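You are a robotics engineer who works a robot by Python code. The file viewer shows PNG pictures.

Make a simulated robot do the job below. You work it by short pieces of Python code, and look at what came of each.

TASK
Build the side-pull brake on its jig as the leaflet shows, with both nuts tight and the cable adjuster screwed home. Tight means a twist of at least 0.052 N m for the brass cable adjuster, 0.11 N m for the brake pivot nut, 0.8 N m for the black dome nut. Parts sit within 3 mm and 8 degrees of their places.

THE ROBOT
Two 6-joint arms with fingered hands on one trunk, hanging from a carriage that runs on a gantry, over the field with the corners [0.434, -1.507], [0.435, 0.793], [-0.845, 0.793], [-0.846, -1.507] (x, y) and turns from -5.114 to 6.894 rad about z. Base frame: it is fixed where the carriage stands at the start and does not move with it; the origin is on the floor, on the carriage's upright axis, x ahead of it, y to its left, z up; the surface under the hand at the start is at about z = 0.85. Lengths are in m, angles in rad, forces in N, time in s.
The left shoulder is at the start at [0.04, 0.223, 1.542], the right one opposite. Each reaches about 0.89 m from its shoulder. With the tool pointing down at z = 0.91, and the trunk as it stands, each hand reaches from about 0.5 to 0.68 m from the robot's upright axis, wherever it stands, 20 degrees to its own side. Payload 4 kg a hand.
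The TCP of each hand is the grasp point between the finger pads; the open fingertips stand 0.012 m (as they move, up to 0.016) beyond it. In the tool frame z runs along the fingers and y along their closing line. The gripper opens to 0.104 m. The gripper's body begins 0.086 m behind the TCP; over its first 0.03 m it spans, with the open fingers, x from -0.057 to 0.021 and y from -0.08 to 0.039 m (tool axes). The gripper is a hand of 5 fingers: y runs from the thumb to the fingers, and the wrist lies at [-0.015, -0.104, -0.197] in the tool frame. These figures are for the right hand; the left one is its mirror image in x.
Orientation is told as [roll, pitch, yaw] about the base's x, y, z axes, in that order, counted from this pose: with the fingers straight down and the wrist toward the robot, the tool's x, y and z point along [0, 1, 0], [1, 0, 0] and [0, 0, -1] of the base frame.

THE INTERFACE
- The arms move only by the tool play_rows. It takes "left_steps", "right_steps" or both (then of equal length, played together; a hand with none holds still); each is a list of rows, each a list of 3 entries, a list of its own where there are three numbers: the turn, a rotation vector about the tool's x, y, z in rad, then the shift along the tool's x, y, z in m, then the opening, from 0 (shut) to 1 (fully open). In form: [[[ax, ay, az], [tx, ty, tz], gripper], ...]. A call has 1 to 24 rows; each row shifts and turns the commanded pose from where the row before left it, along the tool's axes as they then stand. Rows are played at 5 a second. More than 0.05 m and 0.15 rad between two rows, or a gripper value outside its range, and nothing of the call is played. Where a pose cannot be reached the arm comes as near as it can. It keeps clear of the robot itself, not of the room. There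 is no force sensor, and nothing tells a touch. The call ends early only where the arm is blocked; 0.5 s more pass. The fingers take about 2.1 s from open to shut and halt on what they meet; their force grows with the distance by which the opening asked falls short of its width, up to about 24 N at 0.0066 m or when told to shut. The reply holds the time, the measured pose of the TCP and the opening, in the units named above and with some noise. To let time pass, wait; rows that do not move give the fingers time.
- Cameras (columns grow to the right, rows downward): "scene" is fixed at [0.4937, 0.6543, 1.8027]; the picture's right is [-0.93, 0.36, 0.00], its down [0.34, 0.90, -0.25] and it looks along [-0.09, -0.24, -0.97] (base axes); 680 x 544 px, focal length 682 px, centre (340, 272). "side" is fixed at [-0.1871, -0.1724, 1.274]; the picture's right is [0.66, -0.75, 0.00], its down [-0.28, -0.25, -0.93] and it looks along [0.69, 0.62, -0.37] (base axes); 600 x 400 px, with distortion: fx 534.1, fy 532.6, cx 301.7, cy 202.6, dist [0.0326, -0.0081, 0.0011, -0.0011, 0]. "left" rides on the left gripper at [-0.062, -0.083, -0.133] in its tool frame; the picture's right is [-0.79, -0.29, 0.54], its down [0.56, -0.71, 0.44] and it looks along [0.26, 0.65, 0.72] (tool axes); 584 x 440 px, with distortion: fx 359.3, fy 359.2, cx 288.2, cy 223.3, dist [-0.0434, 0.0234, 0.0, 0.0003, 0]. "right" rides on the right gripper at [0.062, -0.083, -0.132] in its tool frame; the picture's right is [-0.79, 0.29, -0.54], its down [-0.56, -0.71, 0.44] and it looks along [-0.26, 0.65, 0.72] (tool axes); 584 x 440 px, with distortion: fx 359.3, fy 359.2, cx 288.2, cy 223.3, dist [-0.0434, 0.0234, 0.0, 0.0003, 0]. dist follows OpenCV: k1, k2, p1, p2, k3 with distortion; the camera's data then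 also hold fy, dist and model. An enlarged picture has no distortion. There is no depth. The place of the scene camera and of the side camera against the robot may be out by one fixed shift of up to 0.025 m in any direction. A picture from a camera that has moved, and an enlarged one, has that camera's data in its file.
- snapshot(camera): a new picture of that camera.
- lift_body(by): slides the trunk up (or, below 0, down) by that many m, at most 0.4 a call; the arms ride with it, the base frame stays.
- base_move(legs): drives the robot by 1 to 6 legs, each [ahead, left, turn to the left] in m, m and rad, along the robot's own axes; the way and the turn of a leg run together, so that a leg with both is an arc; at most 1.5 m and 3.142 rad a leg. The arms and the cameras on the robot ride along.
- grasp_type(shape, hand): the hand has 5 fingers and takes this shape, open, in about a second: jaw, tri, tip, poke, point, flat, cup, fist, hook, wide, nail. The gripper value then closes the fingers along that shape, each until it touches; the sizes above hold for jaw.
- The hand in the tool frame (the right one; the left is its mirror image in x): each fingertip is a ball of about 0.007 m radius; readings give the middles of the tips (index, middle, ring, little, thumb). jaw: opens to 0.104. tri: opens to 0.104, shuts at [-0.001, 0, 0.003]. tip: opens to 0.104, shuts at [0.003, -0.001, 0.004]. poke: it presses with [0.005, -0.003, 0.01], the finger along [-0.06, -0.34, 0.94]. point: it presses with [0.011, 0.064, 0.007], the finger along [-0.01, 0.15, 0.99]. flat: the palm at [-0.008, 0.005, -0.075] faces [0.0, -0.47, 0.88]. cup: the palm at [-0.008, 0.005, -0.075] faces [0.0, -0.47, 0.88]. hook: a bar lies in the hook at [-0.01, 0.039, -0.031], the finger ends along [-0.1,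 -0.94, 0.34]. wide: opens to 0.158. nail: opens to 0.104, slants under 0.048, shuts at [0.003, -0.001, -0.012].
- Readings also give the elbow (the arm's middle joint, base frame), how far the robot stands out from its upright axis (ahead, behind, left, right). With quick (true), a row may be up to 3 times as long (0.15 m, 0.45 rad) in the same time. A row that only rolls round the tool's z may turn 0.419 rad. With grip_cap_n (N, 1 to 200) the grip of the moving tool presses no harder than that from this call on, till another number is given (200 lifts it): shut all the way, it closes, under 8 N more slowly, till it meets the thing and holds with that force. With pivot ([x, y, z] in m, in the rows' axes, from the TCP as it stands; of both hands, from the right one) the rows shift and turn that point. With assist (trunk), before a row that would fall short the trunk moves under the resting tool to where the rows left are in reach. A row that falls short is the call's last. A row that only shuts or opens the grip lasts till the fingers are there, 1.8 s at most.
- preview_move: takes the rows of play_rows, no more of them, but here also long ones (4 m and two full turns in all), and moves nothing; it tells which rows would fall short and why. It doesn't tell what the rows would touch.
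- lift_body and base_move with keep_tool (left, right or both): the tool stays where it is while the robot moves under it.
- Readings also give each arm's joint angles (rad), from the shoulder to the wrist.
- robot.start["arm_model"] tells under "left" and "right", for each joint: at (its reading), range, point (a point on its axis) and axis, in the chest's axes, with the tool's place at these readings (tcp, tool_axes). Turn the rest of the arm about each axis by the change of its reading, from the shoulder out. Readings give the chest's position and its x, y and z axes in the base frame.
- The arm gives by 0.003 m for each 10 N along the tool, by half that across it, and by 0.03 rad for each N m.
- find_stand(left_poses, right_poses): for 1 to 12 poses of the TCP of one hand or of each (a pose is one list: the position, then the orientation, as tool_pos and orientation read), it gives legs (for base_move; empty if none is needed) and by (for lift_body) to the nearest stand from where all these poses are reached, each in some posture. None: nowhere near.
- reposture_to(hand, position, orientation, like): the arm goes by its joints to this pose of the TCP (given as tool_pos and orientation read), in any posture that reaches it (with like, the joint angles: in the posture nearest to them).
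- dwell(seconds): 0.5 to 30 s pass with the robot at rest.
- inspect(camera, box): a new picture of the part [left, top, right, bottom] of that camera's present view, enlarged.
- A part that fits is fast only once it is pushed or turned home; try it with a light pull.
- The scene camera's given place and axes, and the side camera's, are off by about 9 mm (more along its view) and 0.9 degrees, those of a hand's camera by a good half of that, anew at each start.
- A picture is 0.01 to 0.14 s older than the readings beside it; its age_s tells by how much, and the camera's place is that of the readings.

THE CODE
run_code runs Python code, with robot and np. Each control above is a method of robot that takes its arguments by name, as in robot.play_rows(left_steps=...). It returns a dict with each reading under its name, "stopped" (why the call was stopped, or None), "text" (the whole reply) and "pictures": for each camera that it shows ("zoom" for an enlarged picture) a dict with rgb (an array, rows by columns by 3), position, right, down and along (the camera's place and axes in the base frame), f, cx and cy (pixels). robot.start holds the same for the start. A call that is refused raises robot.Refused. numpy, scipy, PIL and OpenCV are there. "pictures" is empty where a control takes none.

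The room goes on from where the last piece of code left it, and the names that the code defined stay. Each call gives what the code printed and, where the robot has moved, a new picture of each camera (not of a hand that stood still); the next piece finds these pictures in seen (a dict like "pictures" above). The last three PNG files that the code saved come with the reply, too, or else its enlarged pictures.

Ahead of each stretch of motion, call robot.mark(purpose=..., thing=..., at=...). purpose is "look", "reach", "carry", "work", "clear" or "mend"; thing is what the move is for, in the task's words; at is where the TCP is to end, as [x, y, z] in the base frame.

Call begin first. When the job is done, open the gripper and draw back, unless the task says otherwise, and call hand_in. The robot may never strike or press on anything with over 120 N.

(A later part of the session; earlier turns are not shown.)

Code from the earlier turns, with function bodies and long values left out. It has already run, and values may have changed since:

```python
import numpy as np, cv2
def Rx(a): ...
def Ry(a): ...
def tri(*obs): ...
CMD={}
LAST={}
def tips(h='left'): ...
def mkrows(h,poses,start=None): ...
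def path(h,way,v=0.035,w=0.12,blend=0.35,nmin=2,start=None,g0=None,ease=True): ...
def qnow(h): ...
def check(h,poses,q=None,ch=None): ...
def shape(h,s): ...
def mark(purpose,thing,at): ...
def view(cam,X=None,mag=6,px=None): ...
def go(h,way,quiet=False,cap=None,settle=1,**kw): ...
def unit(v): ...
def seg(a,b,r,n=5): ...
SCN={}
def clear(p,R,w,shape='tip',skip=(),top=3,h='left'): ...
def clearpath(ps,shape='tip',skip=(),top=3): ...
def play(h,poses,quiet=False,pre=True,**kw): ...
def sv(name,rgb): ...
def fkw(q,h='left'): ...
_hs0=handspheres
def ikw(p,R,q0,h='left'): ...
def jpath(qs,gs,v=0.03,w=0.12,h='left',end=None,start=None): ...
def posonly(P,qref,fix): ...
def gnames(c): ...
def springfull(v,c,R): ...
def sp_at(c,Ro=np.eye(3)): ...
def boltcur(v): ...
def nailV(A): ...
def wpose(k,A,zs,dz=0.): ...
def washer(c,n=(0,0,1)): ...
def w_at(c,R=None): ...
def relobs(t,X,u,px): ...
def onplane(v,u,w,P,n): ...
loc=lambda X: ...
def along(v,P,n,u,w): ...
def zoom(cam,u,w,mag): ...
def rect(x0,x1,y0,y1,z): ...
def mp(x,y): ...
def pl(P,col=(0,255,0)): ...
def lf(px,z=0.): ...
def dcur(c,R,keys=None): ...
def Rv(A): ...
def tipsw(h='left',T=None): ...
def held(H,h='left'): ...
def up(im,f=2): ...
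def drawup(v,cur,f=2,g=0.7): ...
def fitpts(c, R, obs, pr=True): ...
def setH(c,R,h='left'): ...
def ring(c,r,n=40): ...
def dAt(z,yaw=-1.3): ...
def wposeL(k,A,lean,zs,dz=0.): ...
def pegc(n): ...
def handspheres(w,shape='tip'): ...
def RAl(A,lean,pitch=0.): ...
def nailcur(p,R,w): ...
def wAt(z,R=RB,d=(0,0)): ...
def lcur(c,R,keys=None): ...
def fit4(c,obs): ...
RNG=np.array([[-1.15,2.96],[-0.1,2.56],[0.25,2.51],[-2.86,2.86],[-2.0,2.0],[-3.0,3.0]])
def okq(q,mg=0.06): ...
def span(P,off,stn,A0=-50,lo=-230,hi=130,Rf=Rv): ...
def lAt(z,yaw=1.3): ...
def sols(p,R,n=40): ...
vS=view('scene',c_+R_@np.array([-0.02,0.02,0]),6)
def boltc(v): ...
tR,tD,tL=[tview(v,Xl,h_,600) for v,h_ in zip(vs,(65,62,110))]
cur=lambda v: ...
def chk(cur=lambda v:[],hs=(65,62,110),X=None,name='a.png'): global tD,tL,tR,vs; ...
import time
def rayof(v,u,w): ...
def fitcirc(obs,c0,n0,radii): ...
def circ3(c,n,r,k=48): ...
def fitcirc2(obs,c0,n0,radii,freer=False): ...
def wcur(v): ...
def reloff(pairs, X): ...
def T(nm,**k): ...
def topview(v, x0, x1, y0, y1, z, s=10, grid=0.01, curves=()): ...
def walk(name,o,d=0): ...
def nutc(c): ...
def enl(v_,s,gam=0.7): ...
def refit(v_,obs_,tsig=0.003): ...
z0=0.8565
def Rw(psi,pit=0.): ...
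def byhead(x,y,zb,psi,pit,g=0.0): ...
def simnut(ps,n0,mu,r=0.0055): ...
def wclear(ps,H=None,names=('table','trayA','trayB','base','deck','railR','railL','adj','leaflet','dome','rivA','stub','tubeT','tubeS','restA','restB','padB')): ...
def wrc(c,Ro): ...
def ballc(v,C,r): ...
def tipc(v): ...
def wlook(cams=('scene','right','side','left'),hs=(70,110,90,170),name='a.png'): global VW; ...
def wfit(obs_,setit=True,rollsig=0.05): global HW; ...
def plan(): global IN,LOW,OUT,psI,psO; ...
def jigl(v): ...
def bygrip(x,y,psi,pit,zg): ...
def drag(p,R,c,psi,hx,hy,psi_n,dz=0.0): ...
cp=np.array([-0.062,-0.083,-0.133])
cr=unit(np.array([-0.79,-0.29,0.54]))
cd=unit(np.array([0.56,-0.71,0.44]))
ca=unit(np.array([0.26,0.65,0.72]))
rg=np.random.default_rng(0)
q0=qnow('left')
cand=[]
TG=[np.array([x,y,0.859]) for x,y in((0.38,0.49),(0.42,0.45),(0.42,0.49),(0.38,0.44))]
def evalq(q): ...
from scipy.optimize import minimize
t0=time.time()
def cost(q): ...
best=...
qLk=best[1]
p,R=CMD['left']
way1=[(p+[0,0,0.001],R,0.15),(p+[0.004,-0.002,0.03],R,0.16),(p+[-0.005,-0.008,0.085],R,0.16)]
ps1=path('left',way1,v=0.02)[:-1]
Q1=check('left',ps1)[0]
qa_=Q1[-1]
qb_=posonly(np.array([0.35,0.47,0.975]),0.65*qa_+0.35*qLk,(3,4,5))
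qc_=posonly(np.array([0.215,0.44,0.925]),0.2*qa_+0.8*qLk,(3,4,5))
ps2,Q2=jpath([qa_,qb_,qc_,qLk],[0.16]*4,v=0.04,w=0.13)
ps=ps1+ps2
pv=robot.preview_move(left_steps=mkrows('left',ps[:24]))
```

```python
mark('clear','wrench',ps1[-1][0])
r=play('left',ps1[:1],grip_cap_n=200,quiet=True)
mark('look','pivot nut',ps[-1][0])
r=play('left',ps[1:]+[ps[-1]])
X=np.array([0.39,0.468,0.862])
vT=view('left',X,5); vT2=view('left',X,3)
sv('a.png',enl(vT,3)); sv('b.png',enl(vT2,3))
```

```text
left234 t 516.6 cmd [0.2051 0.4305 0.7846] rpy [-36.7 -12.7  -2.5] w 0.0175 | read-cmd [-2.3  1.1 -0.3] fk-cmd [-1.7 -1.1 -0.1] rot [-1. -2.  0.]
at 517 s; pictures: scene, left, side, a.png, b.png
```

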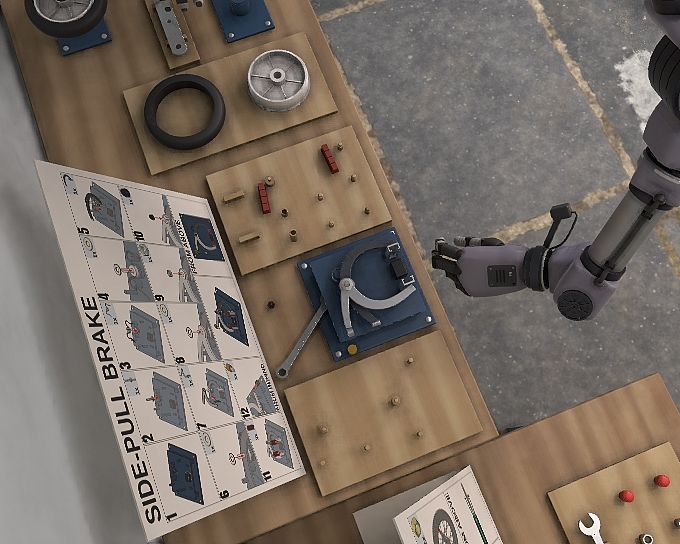

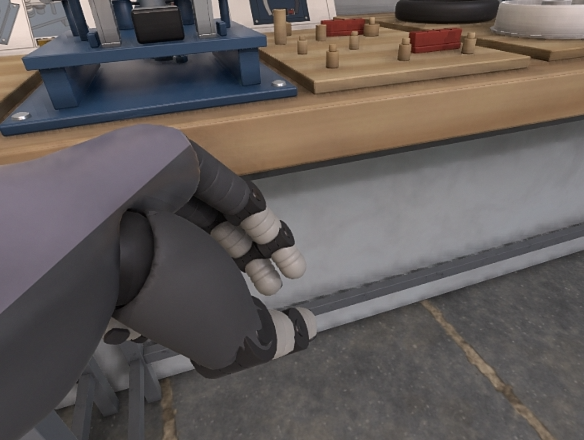

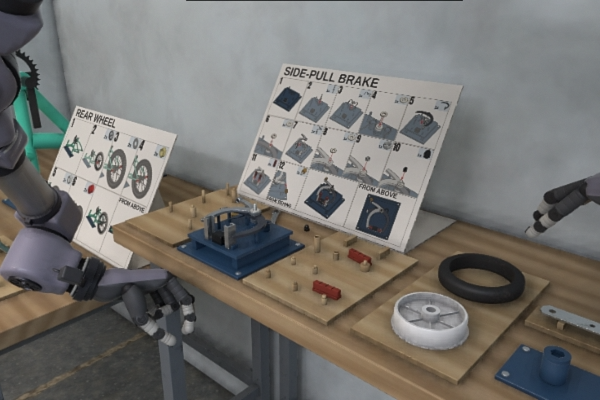

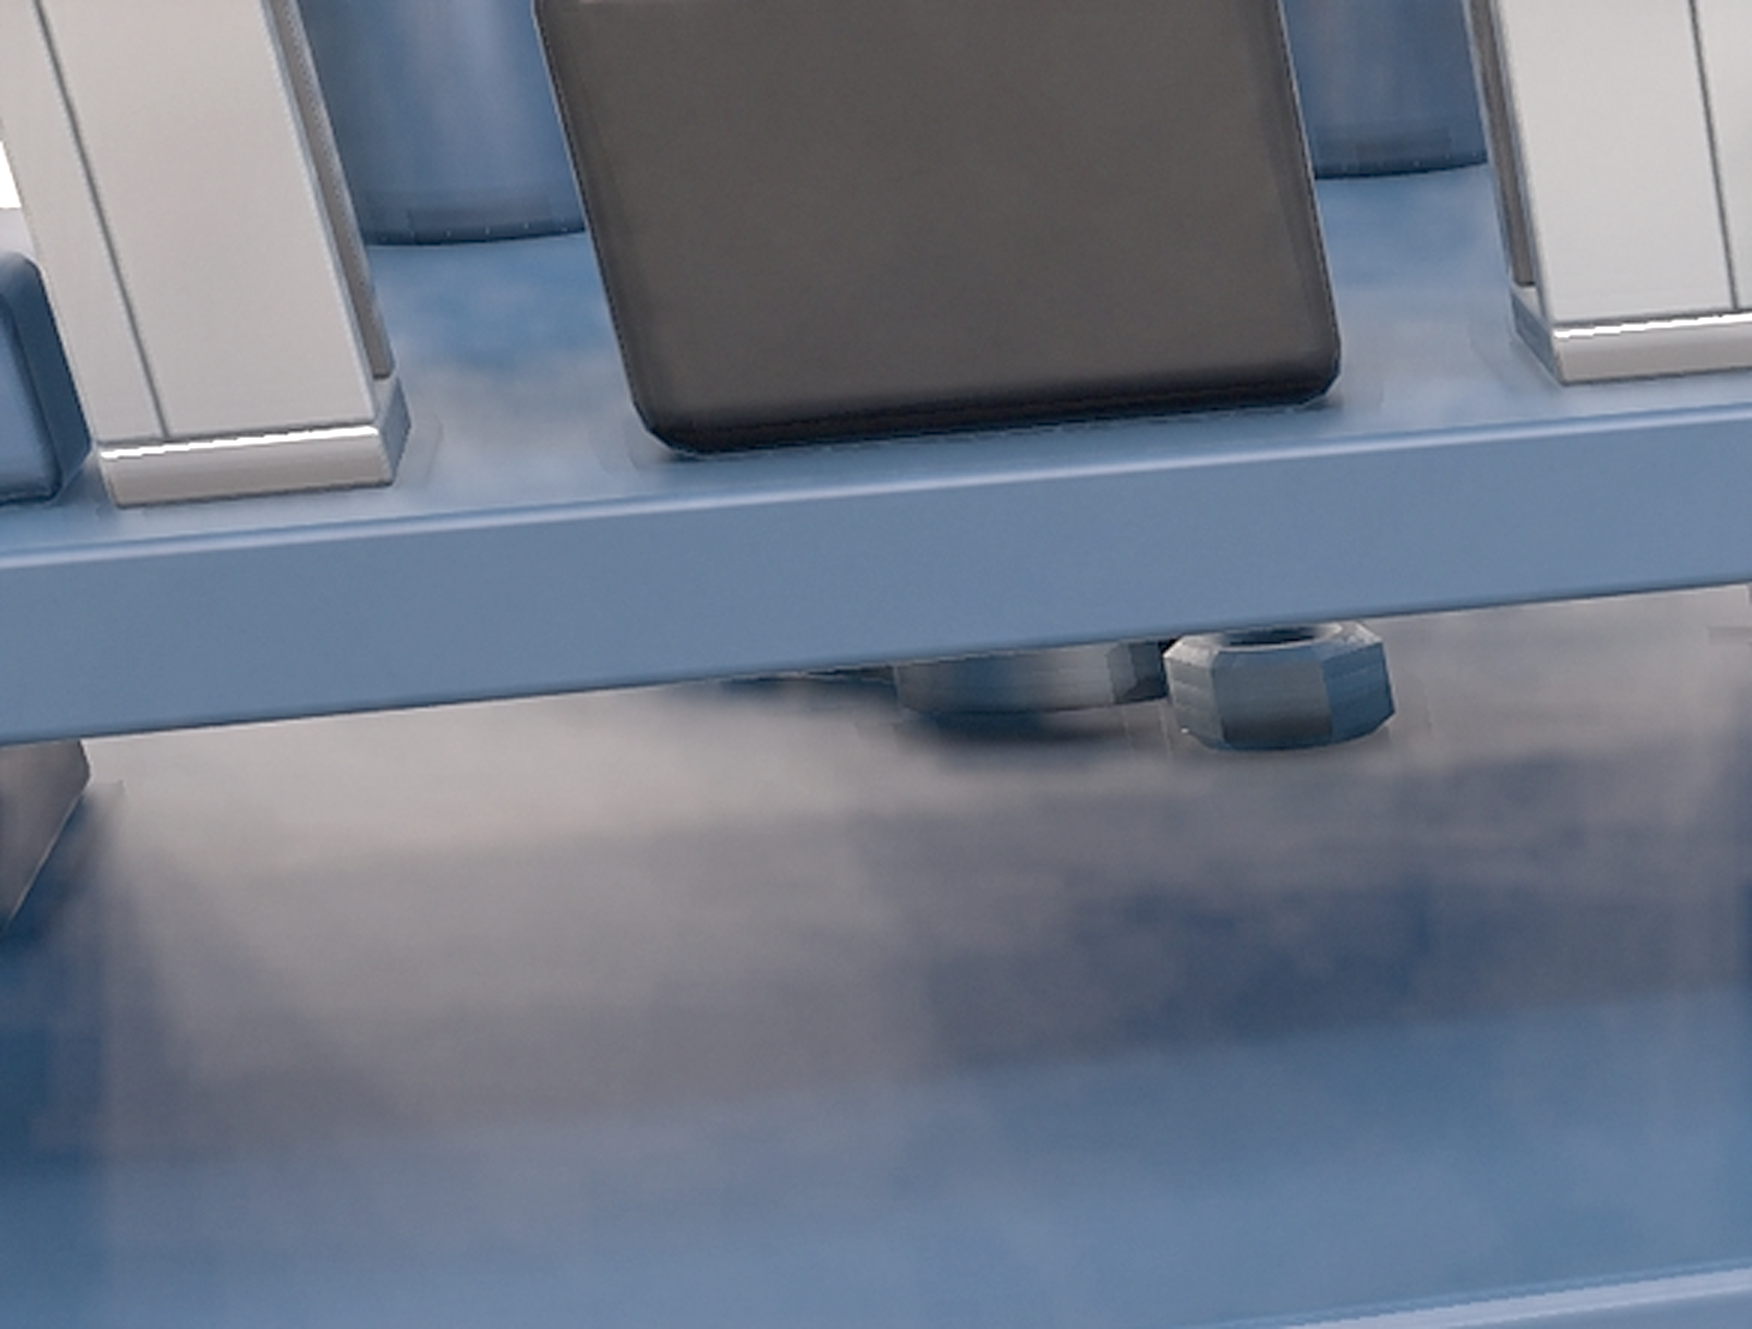

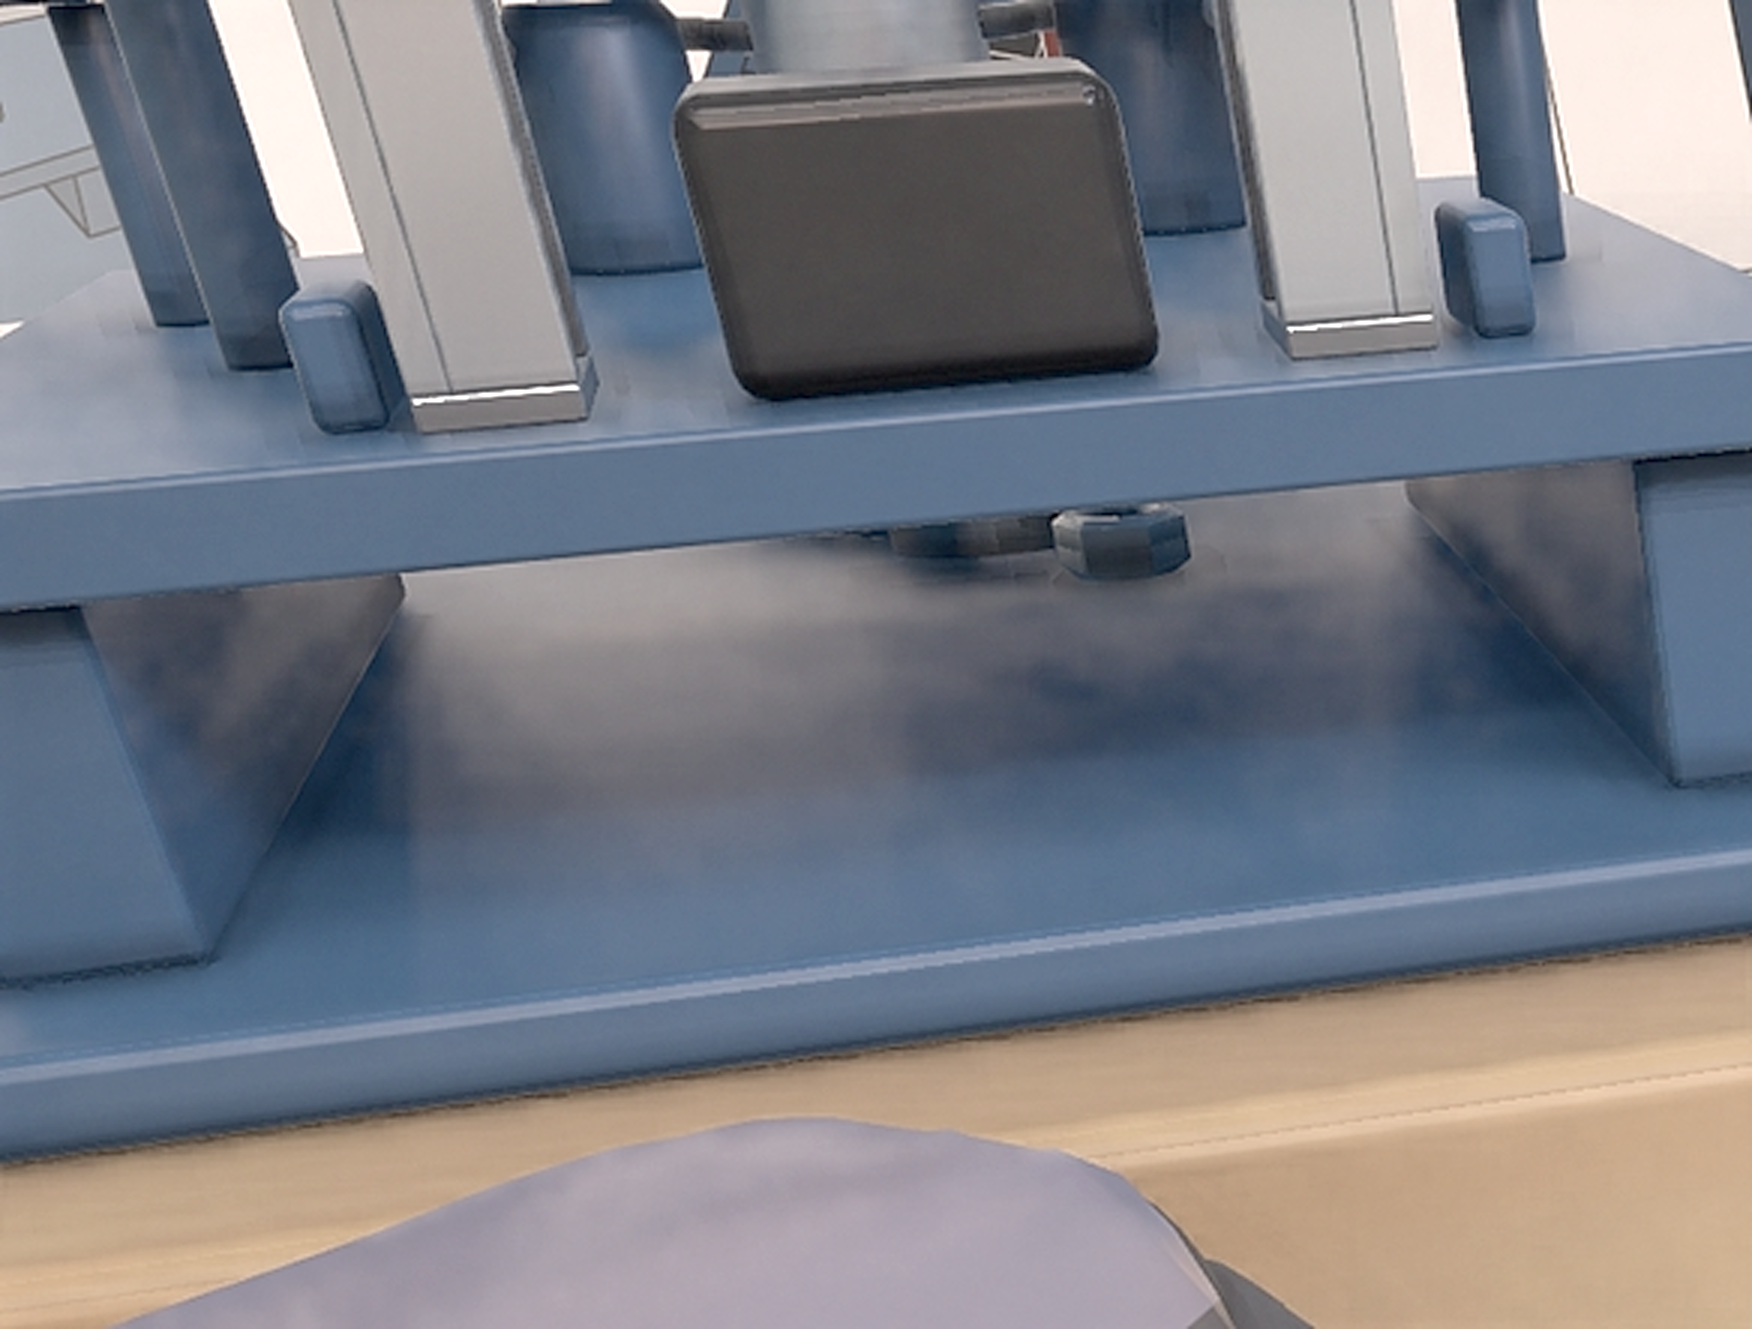

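```python
ob=[((0.3050,0.5143,z0),(208,962)),((0.4247,0.5143,z0),(405,598)),((0.3050,0.4223,z0),(1675,785)),((0.4247,0.4223,z0),(1406,497))]
oz,pj,res,x=refit(vT2,[(X,np.array(uv)/3) for X,uv in ob]); print(res,x)
print('front foot',oz(1121/3,580/3,z0),'centre',oz(1124/3,569/3,z0),'top hole',oz(1118/3,511/3,z0+0.0048))
Pn_=oz(1124/3,569/3,z0)
s_=np.linalg.norm(pj(Pn_+[0,0.001,0])-pj(Pn_))*3; sz=np.linalg.norm(pj(Pn_+[0,0,0.001])-pj(Pn_))*3; print('px/mm',s_,sz,'width',135/s_,'height',(580-522)/sz)
print('wrench head: left edge',oz(893/3,549/3,z0+0.0005),'front',oz(975/3,557/3,z0+0.0005))
v=view('scene',np.array([0.46,0.485,0.86]),4)
sv('a.png',topview(v,0.39,0.545,0.40,0.58,0.858,8))
```

```text
[-0.   0.3 -1.1 -0.1 -0.  -0.6  1.3  0.5 -2.9 -0.1  2.3] [-0.0088 -0.0003  0.0068  0.0123  0.0016  0.0115]
front foot [0.3982 0.4522 0.8565] centre [0.4032 0.4515 0.8565] top hole [0.4031 0.4511 0.8613]
px/mm 11.335890350936543 12.165176893179549 width 11.909077789275425 height 4.76770707974809
wrench head: left edge [0.4219 0.4712 0.857 ] front [0.4136 0.4641 0.857 ]
at 517 s; pictures: a.png
```

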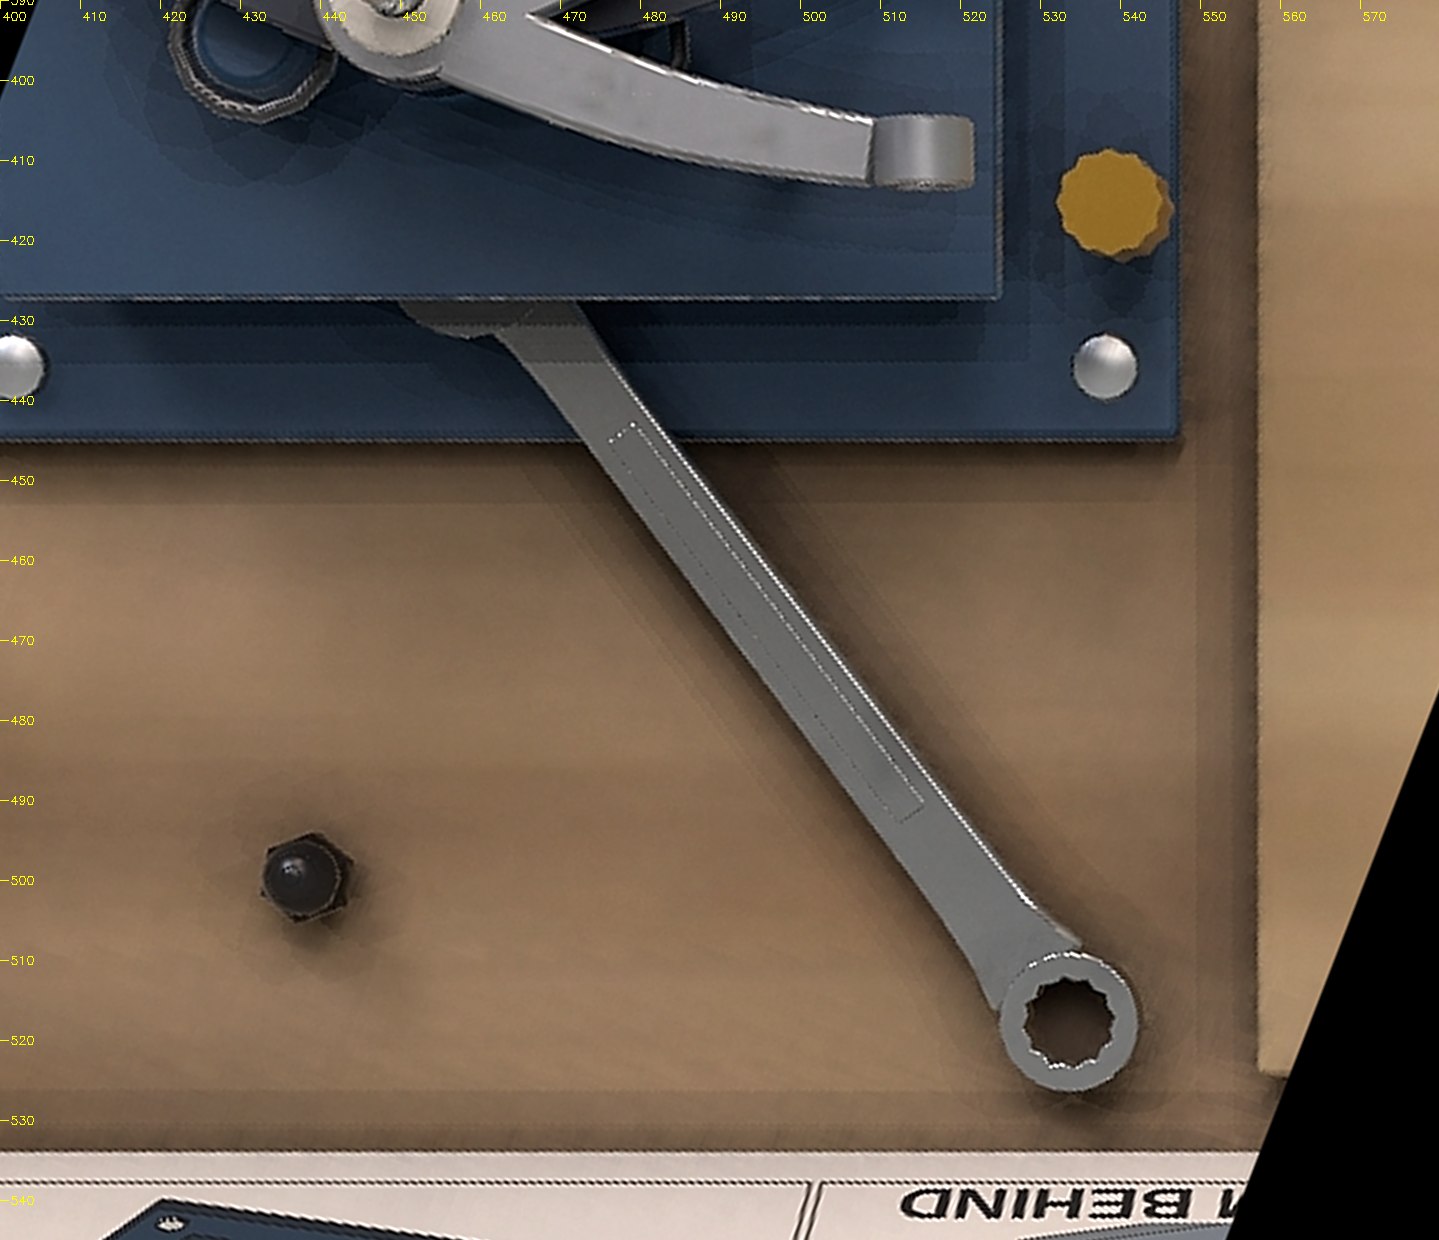

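```python
mark('mend','pivot nut',CMD['left'][0])
r=shape('left','poke'); print(np.round(tips()*1000,1),LAST['left_width'])
SCN['dome']=('cyl',0.4995,0.4385,0.006,0.863); SCN['table']=('box',[0.272,-1.0,0.82],[0.72,0.722,0.851]); SCN['trayB']=('box',[0.29,0.557,0.85],[0.525,0.708,0.859])
v=view('side',CMD['left'][0]+[-0.03,0.02,0.03],3); sv('a.png',enl(v,2,1.0))
```

```text
[[ -5.7  -4.5   1.2]
 [ 10.3  -3.5 -44.8]
 [ 26.6  -6.7 -52.3]
 [ 42.2  -9.6 -54.4]
 [-15.7   2.1 -33.9]] 0.0
at 518 s; pictures: scene, left, side, a.png
```

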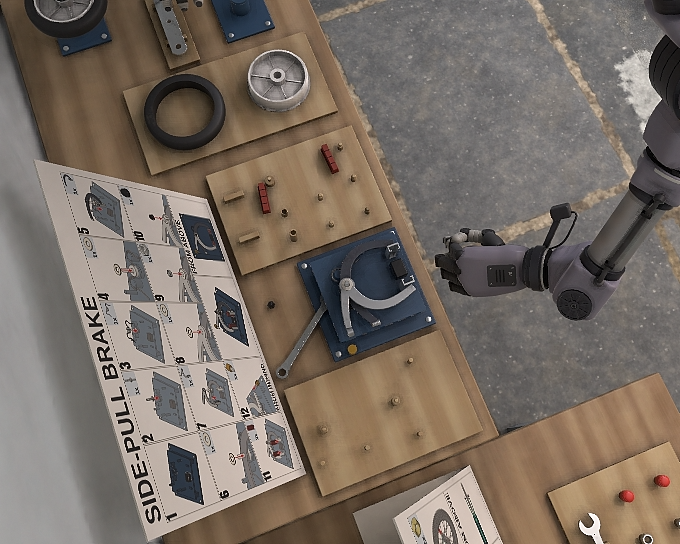

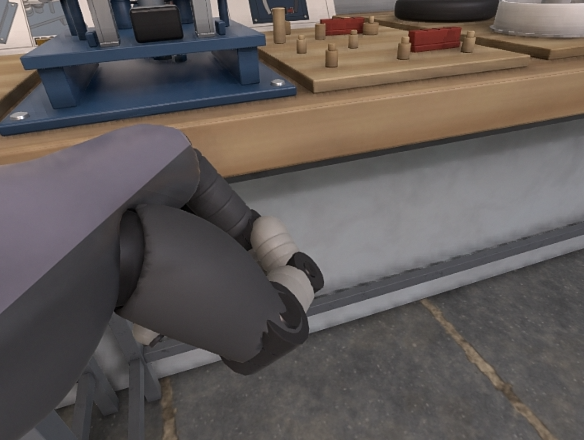

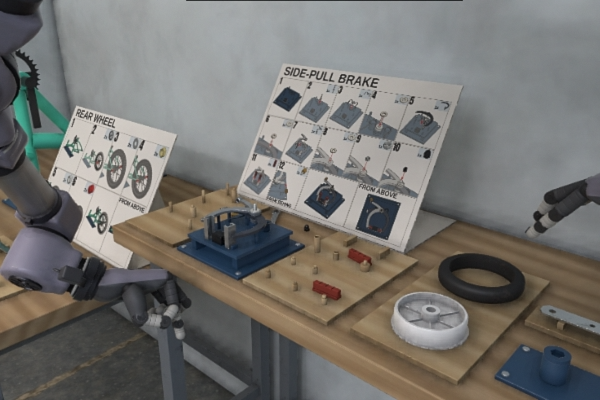

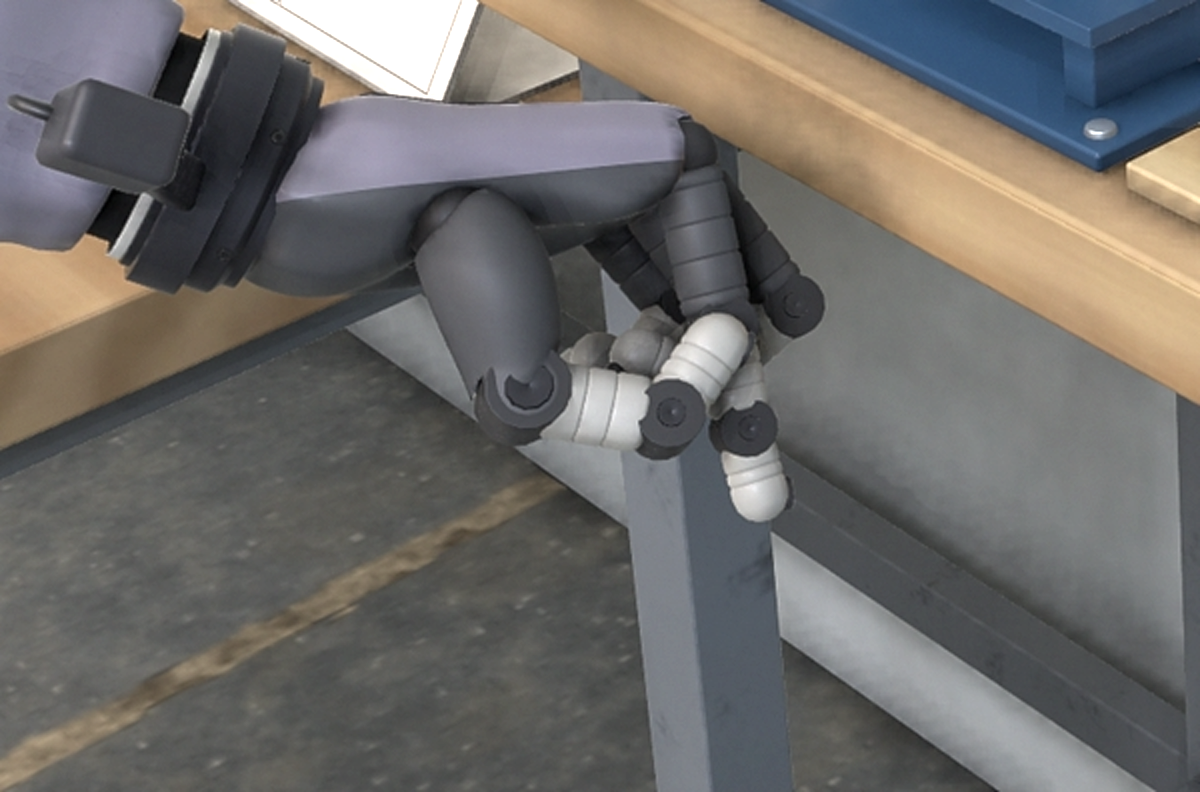

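```python
_hs0=handspheres if '_hs0' not in globals() else _hs0
def handspheres(w,shape='tip'):
    if shape!='poke': return _hs0(w,shape)
    S=_hs0(0.0,'tip')
    S['index']=seg([-0.0057,-0.0045,0.0012],[-0.007,0.002,-0.014],0.0075,4)+seg([-0.007,0.002,-0.014],[-0.009,0.016,-0.04],0.009,4)+seg([-0.009,0.016,-0.04],[-0.011,0.028,-0.083],0.011)
    S['thumb']=seg([-0.0157,0.002,-0.034],[-0.013,-0.016,-0.023],0.0105,4)+seg([-0.013,-0.016,-0.023],[-0.008,-0.042,-0.04],0.013,4)+seg([-0.008,-0.042,-0.04],[-0.003,-0.042,-0.09],0.016)
    return {k:np.array(v) for k,v in S.items()}
IP=np.array([-0.0057,-0.0045,0.0012])
Xc_=np.array([0.4445,0.4777])
def ringat(psi,ins): return Xc_-np.array([np.cos(np.radians(psi)),np.sin(np.radians(psi))])*(0.1218-ins/1000)
RW_=[(-142.5,29.8),(-150,30.5),(-157,35.5),(-165,40),(-172,46),(-173,55),(-170,62),(-160,63),(-149,62),(-138,55),(-129,45.5)]
RP=np.array([ringat(*a) for a in RW_]); print(RP.round(4))
def simswivel(RP,n0,mu,Xc=Xc_,r=0.0055):
    n=np.array(n0,float); prev=None; log=[]
    poly=[(0.011*np.cos(a),0.011*np.sin(a)) for a in np.radians(np.r_[53:347:6])]+[(0.0062,0.0083),(0.0088,-0.0022)]
    for a,b in zip(RP[:-1],RP[1:]):
        for f in np.linspace(0,1,60)[1:]:
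            rg_=a+f*(b-a); u=unit(Xc-rg_); s=np.array([-u[1],u[0]]); h=rg_+u*0.1218
            if prev is not None:
                ph_,pu,ps_=prev; l=np.array([(n-ph_)@pu,(n-ph_)@ps_]); vel=h+l[0]*u+l[1]*s-n
                for it in range(3):
                    P=h+np.array(poly)@np.array([u,s]); D=n-P; dd_=np.linalg.norm(D,axis=1); k=dd_.argmin()
                    l=np.array([(n-h)@u,(n-h)@s])
                    for pen,nr in ((r-dd_[k],D[k]/dd_[k]),(0.005+r-abs(l[1]) if l[0]<-0.005 else -1,s*np.sign(l[1]))):
                        if pen>0:
                            tg=np.array([-nr[1],nr[0]]); n=n+nr*pen+(tg*np.clip(vel@tg,-mu*pen,mu*pen) if it==0 else 0)
            prev=(h,u,s)
        log.append(n.copy())
    return np.array(log)
for n0 in((0.403,0.4515),(0.399,0.452),(0.406,0.451)):
    for mu in (0,0.5): L_=simswivel(RP,n0,mu); print(n0,mu,L_[5].round(4),L_[-1].round(4))
for A,pit in((-10,8),(-25,8),(-40,8),(-25,0),(0,8),(10,8)):
    R=RAl(A,0,pit); ps=[(np.array([x,y,0.8612])-R@IP,R,0.0) for x,y in RP]
    print(A,pit,R[:,2].round(2),clearpath(ps,'poke',skip=('wrench','ring','table'),top=3),[q.round(2) for q in sols(*ps[0][:2],n=12)])
```

```text
[[0.5175 0.5337]
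 [0.5236 0.5234]
 [0.5239 0.5114]
 [0.5235 0.4989]
 [0.5196 0.4882]
 [0.5108 0.4858]
 [0.5034 0.4881]
 [0.4998 0.4978]
 [0.4958 0.5085]
 [0.4941 0.5224]
 [0.4925 0.537 ]]
(0.403, 0.4515) 0 [0.4016 0.4506] [0.4324 0.4428]
(0.403, 0.4515) 0.5 [0.4005 0.4513] [0.432  0.4454]
(0.399, 0.452) 0 [0.399 0.452] [0.4324 0.4428]
(0.399, 0.452) 0.5 [0.399 0.452] [0.432  0.4454]
(0.406, 0.451) 0 [0.4035 0.4495] [0.4324 0.4428]
(0.406, 0.451) 0.5 [0.4006 0.4512] [0.432  0.4454]
-10 8 [ 0.14 -0.02 -0.99] [(-3.4, 'middle', 'leaflet', 2), (0.5, 'ring', 'leaflet', 2), (4.7, 'index', 'leaflet', 2)] [array([-0.02,  0.66,  1.28,  1.14, -0.63, -0.66]), array([ 0.04,  0.67,  0.83, -1.41,  0.61,  1.77])]
-25 8 [ 0.13 -0.06 -0.99] [(-5.2, 'ring', 'leaflet', 2), (-4.9, 'middle', 'leaflet', 2), (-0.4, 'little', 'leaflet', 2)] [array([ 0.11,  0.69,  1.11,  1.42, -0.83, -1.11]), array([ 0.18,  0.66,  0.62, -1.37,  0.86,  1.45])]
-40 8 [ 0.11 -0.09 -0.99] [(-8.5, 'ring', 'leaflet', 2), (-8.0, 'little', 'leaflet', 2), (-4.4, 'middle', 'leaflet', 2)] [array([ 0.3 ,  0.68,  0.85,  1.49, -1.09, -1.48]), array([ 0.42,  0.65,  0.26, -1.47,  1.12,  1.11])]
-25 0 [ 0.  0. -1.] [(-13.2, 'ring', 'leaflet', 2), (-12.4, 'middle', 'leaflet', 2), (-9.0, 'little', 'leaflet', 2)] [array([ 0.15,  0.65,  1.13,  1.17, -0.93, -0.95]), array([ 0.22,  0.68,  0.66, -1.63,  0.88,  1.65])]
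0 8 [ 0.14  0.   -0.99] [(-1.3, 'middle', 'leaflet', 2), (4.7, 'index', 'leaflet', 2), (5.3, 'ring', 'leaflet', 2)] [array([-0.06,  0.61,  1.33,  0.85, -0.55, -0.3 ]), array([-0.02,  0.68,  0.93, -1.56,  0.46,  2.07])]
10 8 [ 0.14  0.02 -0.99] [(1.6, 'middle', 'leaflet', 2), (4.7, 'index', 'leaflet', 2), (8.7, 'thumb', 'eye', 10)] [array([-0.08,  0.55,  1.35,  0.52, -0.52,  0.07]), array([-0.06,  0.7 ,  1.02, -1.88,  0.37,  2.55])]
at 518 s; pictures: none, as the robot has not moved
```

```python
resl=[]
for A in (-70,-55,-40,-25,-10,5,20):
    for lx in (10,15,20,25):
        for ly in (-10,0,10):
            R=Ry(-np.radians(lx))@Rx(np.radians(ly))@Rv(A); ps=[(np.array([x,y,0.8612])-R@IP,R,0.0) for x,y in RP[[0,2,4,6,8,10]]]
            c_=clearpath(ps,'poke',skip=('wrench','ring',('index','table'),('index','leaflet')),top=2)
            fd_=R@unit(np.array([0.06,-0.34,0.94])); resl.append((c_[0][0],A,lx,ly,round(np.degrees(np.arccos(-fd_[2]))),c_))
for x_ in sorted(resl,key=lambda a:-a[0])[:12]:
    R=Ry(-np.radians(x_[2]))@Rx(np.radians(x_[3]))@Rv(x_[1]); q=ikw(np.r_[RP[0],0.8612]-R@IP,R,np.array([0.1,0.7,1.1,1.4,-0.85,-1.1])); print(x_,q.round(2))
```

```text
(12.6, -70, 25, 10, 36, [(12.6, 'index', 'trayB', 5), (13.1, 'thumb', 'trayB', 5)]) [ 0.09  0.69  1.16  1.46 -0.96 -1.95]
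(10.5, -70, 20, 0, 26, [(10.5, 'little', 'leaflet', 1), (11.3, 'thumb', 'trayB', 5)]) [ 0.33  0.68  0.8   1.53 -1.24 -2.11]
(10.0, -55, 25, 0, 24, [(10.0, 'cam', 'lt4', 3), (10.0, 'cam', 'lt5', 3)]) [ 0.17  0.72  0.93  1.79 -1.01 -2.01]
(9.8, -70, 25, 0, 29, [(9.8, 'thumb', 'trayB', 5), (12.6, 'index', 'trayB', 5)]) [ 0.28  0.7   0.83  1.64 -1.18 -2.19]
(9.2, -55, 20, 0, 21, [(9.2, 'ring', 'leaflet', 1), (10.5, 'little', 'leaflet', 1)]) [ 0.2   0.71  0.93  1.67 -1.05 -1.9 ]
(8.8, -55, 20, -10, 14, [(8.8, 'little', 'leaflet', 1), (9.2, 'thumb', 'trayB', 5)]) [ 0.54  0.67  0.37  1.7  -1.35 -2.18]
(8.8, 20, 10, 10, 12, [(8.8, 'thumb', 'deck', 5), (9.4, 'thumb', 'eye', 5)]) [-0.11  0.44  1.31 -0.13 -0.45  0.63]
(8.3, -70, 20, 10, 34, [(8.3, 'ring', 'leaflet', 1), (8.7, 'little', 'leaflet', 1)]) [ 0.14  0.67  1.13  1.36 -1.05 -1.87]
(8.0, -70, 20, -10, 19, [(8.0, 'thumb', 'trayB', 5), (10.9, 'little', 'leaflet', 1)]) [ 0.79  0.63  0.03  1.45 -1.5  -2.52]
(7.7, -40, 20, -10, 9, [(7.7, 'ring', 'leaflet', 1), (9.3, 'little', 'leaflet', 1)]) [ 0.35  0.7   0.6   1.86 -1.14 -1.92]
(7.6, -40, 20, 0, 17, [(7.6, 'thumb', 'eye', 4), (8.9, 'ring', 'leaflet', 1)]) [ 0.08  0.73  1.06  1.74 -0.84 -1.68]
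(7.5, -55, 20, 10, 30, [(7.5, 'ring', 'leaflet', 1), (8.9, 'middle', 'leaflet', 1)]) [ 0.05  0.69  1.21  1.43 -0.85 -1.67]
at 518 s; pictures: none, as the robot has not moved
```

```python
RP_=Ry(-np.radians(20))@Rx(np.radians(-2))@Rv(-52)
def pk(x,y,z,R=None): R=RP_ if R is None else R; return (np.array([x,y,z])-R@IP,R,1.0)
print(clearpath([(p,R,0) for p,R,g in [pk(x,y,0.8612) for x,y in RP]],'poke',skip=('wrench','ring',('index','table')),top=4))
qE_=ikw(*pk(0.5165,0.5337,0.885)[:2],np.array([0.2,0.71,0.93,1.67,-1.05,-1.9])); q0=qnow('left')
qc_=posonly(np.array([0.215,0.44,0.925]),0.85*q0+0.15*qE_,(3,4,5)); qb_=posonly(np.array([0.33,0.48,0.985]),0.55*q0+0.45*qE_,(3,4,5)); qd_=posonly(np.array([0.47,0.525,0.955]),0.15*q0+0.85*qE_,(3,4,5))
ps2,Q2=jpath([q0,qc_,qb_,qd_,qE_],[1.0]*5,v=0.04,w=0.13)
ps=ps2+[pk(0.5172,0.5337,0.876),pk(0.5175,0.5337,0.870),pk(0.5175,0.5337,0.868),pk(0.5175,0.5337,0.868)]
print(len(ps),clearpath([(p,R,0) for p,R,g in ps],'poke',skip=('wrench','ring'),top=4)); print(Q2[::3].round(2))
print(np.round([np.linalg.norm(b[0]-a[0]) for a,b in zip([CMD['left']]+ps[:-1],ps)],3))
assert clearpath([(p,R,0) for p,R,g in ps],'poke',skip=('wrench','ring'))[0][0]>6
mark('reach','wrench',ps[-1][0])
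r=play('left',ps)
Xr_=np.array([0.5175,0.5337,0.8567])
def pkc(v):
    C=tipsw()[0]; return [circ3(C,unit(C-np.array(v['position'])),0.007),ring(Xr_,0.0085),ring(Xr_,0.0055),np.array([C,C-[0,0,0.012]])]
chk(pkc,X=Xr_+[0,0,0.005],hs=(70,65,120))
```

```text
[(4.7, 'index', 'leaflet', 2), (9.1, 'ring', 'leaflet', 2), (10.4, 'little', 'leaflet', 2), (12.0, 'thumb', 'trayB', 10)]
23 [(9.5, 'index', 'table', 21), (13.6, 'index', 'leaflet', 21), (17.5, 'index', 'trayB', 21), (18.1, 'ring', 'leaflet', 21)]
[[-0.55  0.74  0.97  2.57 -1.03 -1.65]
 [-0.72  0.98  1.29  2.54 -1.03 -1.65]
 [-0.78  1.19  1.54  2.46 -1.03 -1.67]
 [-0.7   1.36  1.68  2.32 -1.03 -1.69]
 [-0.49  1.36  1.69  2.11 -1.03 -1.73]
 [-0.14  1.01  1.44  1.86 -1.03 -1.77]
 [ 0.14  0.76  1.04  1.73 -1.03 -1.79]]
[0.017 0.028 0.024 0.021 0.02  0.019 0.017 0.019 0.026 0.03  0.033 0.037 0.038 0.038 0.039 0.039 0.038 0.035 0.016 0.009 0.006 0.002 0.   ]
left236 t 523.0 cmd [0.5239 0.5337 0.8716] rpy [ 14.8 -13.9 -54.3] w 0.0 | read-cmd [-2.1  1.  -0.8] fk-cmd [-0.3 -0.1  0.1] rot [-4. -2. -3.]
at 523 s; pictures: scene, left, side, a.png
```

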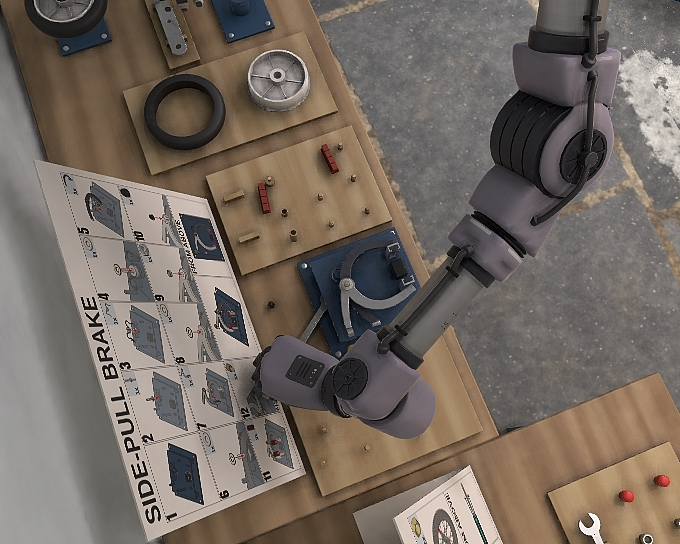

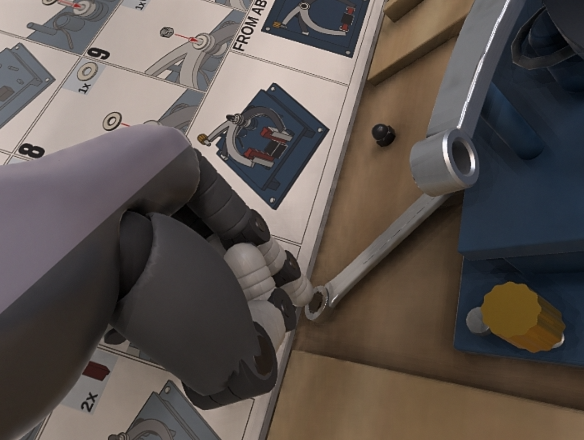

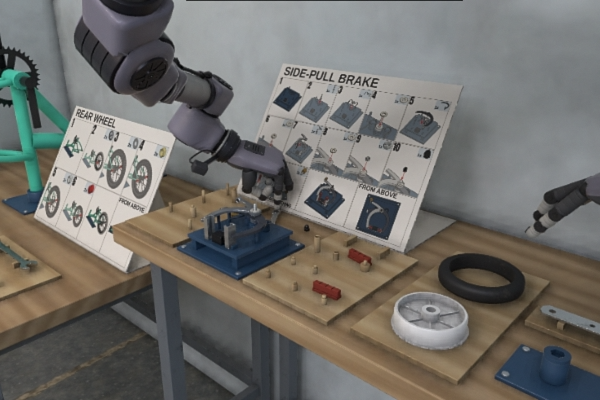

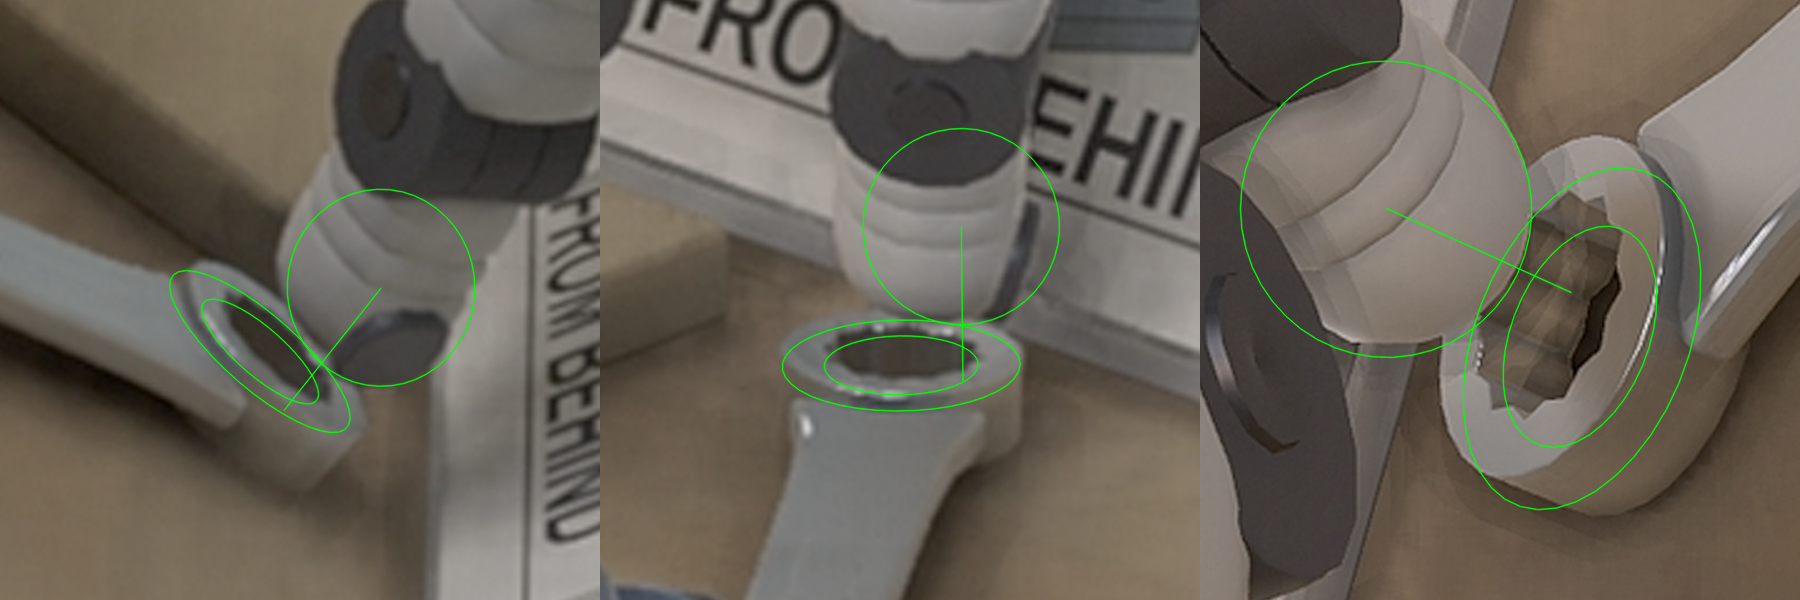

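```python
print(np.round(tips()*1000,1)[0])
Cb,res=tri((tR,372,275),(tD,331,220),(tL,185,198)); print(Cb,res)
Xr_,res=tri((tR,276,342),(tD,300,355),(tL,352,308)); print(Xr_,res)
print(reloff([(tR,(372,275),(276,342)),(tD,(331,220),(300,355)),(tL,(185,198),(352,308))],Xr_))
```

```text
[-4.9 -0.6  3.4]
[0.5196 0.5314 0.8678] [0.65 0.85 0.53]
[0.5176 0.5332 0.8581] [0.32 0.69 0.42]
(array([ 1.9988, -1.8253,  9.782 ]), array([ 0.22, -0.53,  0.38,  0.51, -0.03,  0.2 ]))
at 523 s; pictures: none, as the robot has not moved
```

```python
p,R=CMD['left']; IP=R.T@(Cb-p); print(IP)
zk=0.8619
mark('work','pivot nut',pk(*RP[6],zk)[0])
r=go('left',[pk(0.5176,0.5332,0.865),pk(0.5176,0.5332,zk)],v=0.003,settle=1)
way=[pk(x-0.0005*(x>0.522),y,zk) for x,y in RP[1:7]]
r=go('left',way,v=0.005,settle=1,blend=0.3)
def sc_top(name='b.png',curves=()):
    global vS
    vS=view('scene',np.array([0.46,0.475,0.86]),4); sv(name,topview(vS,0.40,0.54,0.40,0.56,0.858,7,curves=curves))
Xr_=np.r_[RP[6],0.8575]
def axc(rg_): u=unit(Xc_-rg_[:2]); return [np.array([np.r_[rg_[:2],0.858],np.r_[rg_[:2]+u*0.1218,0.858]])]
chk(lambda v:[ring(Xr_,0.0085)]+axc(Xr_),X=Xr_+[-0.025,-0.005,0.003],hs=(160,150,220))
sc_top(curves=axc(Xr_))
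```

```text
[-0.0057 -0.0015  0.0022]
left237 t 524.5 cmd [0.522  0.5356 0.8657] rpy [ 14.8 -13.9 -54.3] w 0.0 | read-cmd [-0.2  1.3  0.1] fk-cmd [ 0.2 -0.6  1.2] rot [-4. -2. -3.] 
left238 t 528.0 cmd [0.5077 0.4904 0.8657] rpy [ 14.8 -13.9 -54.3] w 0.0 | read-cmd [-0.9  1.3  0.3] fk-cmd [ 0.2 -1.1  0.5] rot [-4. -1. -2.]
at 528 s; pictures: scene, left, side, a.png, b.png
```

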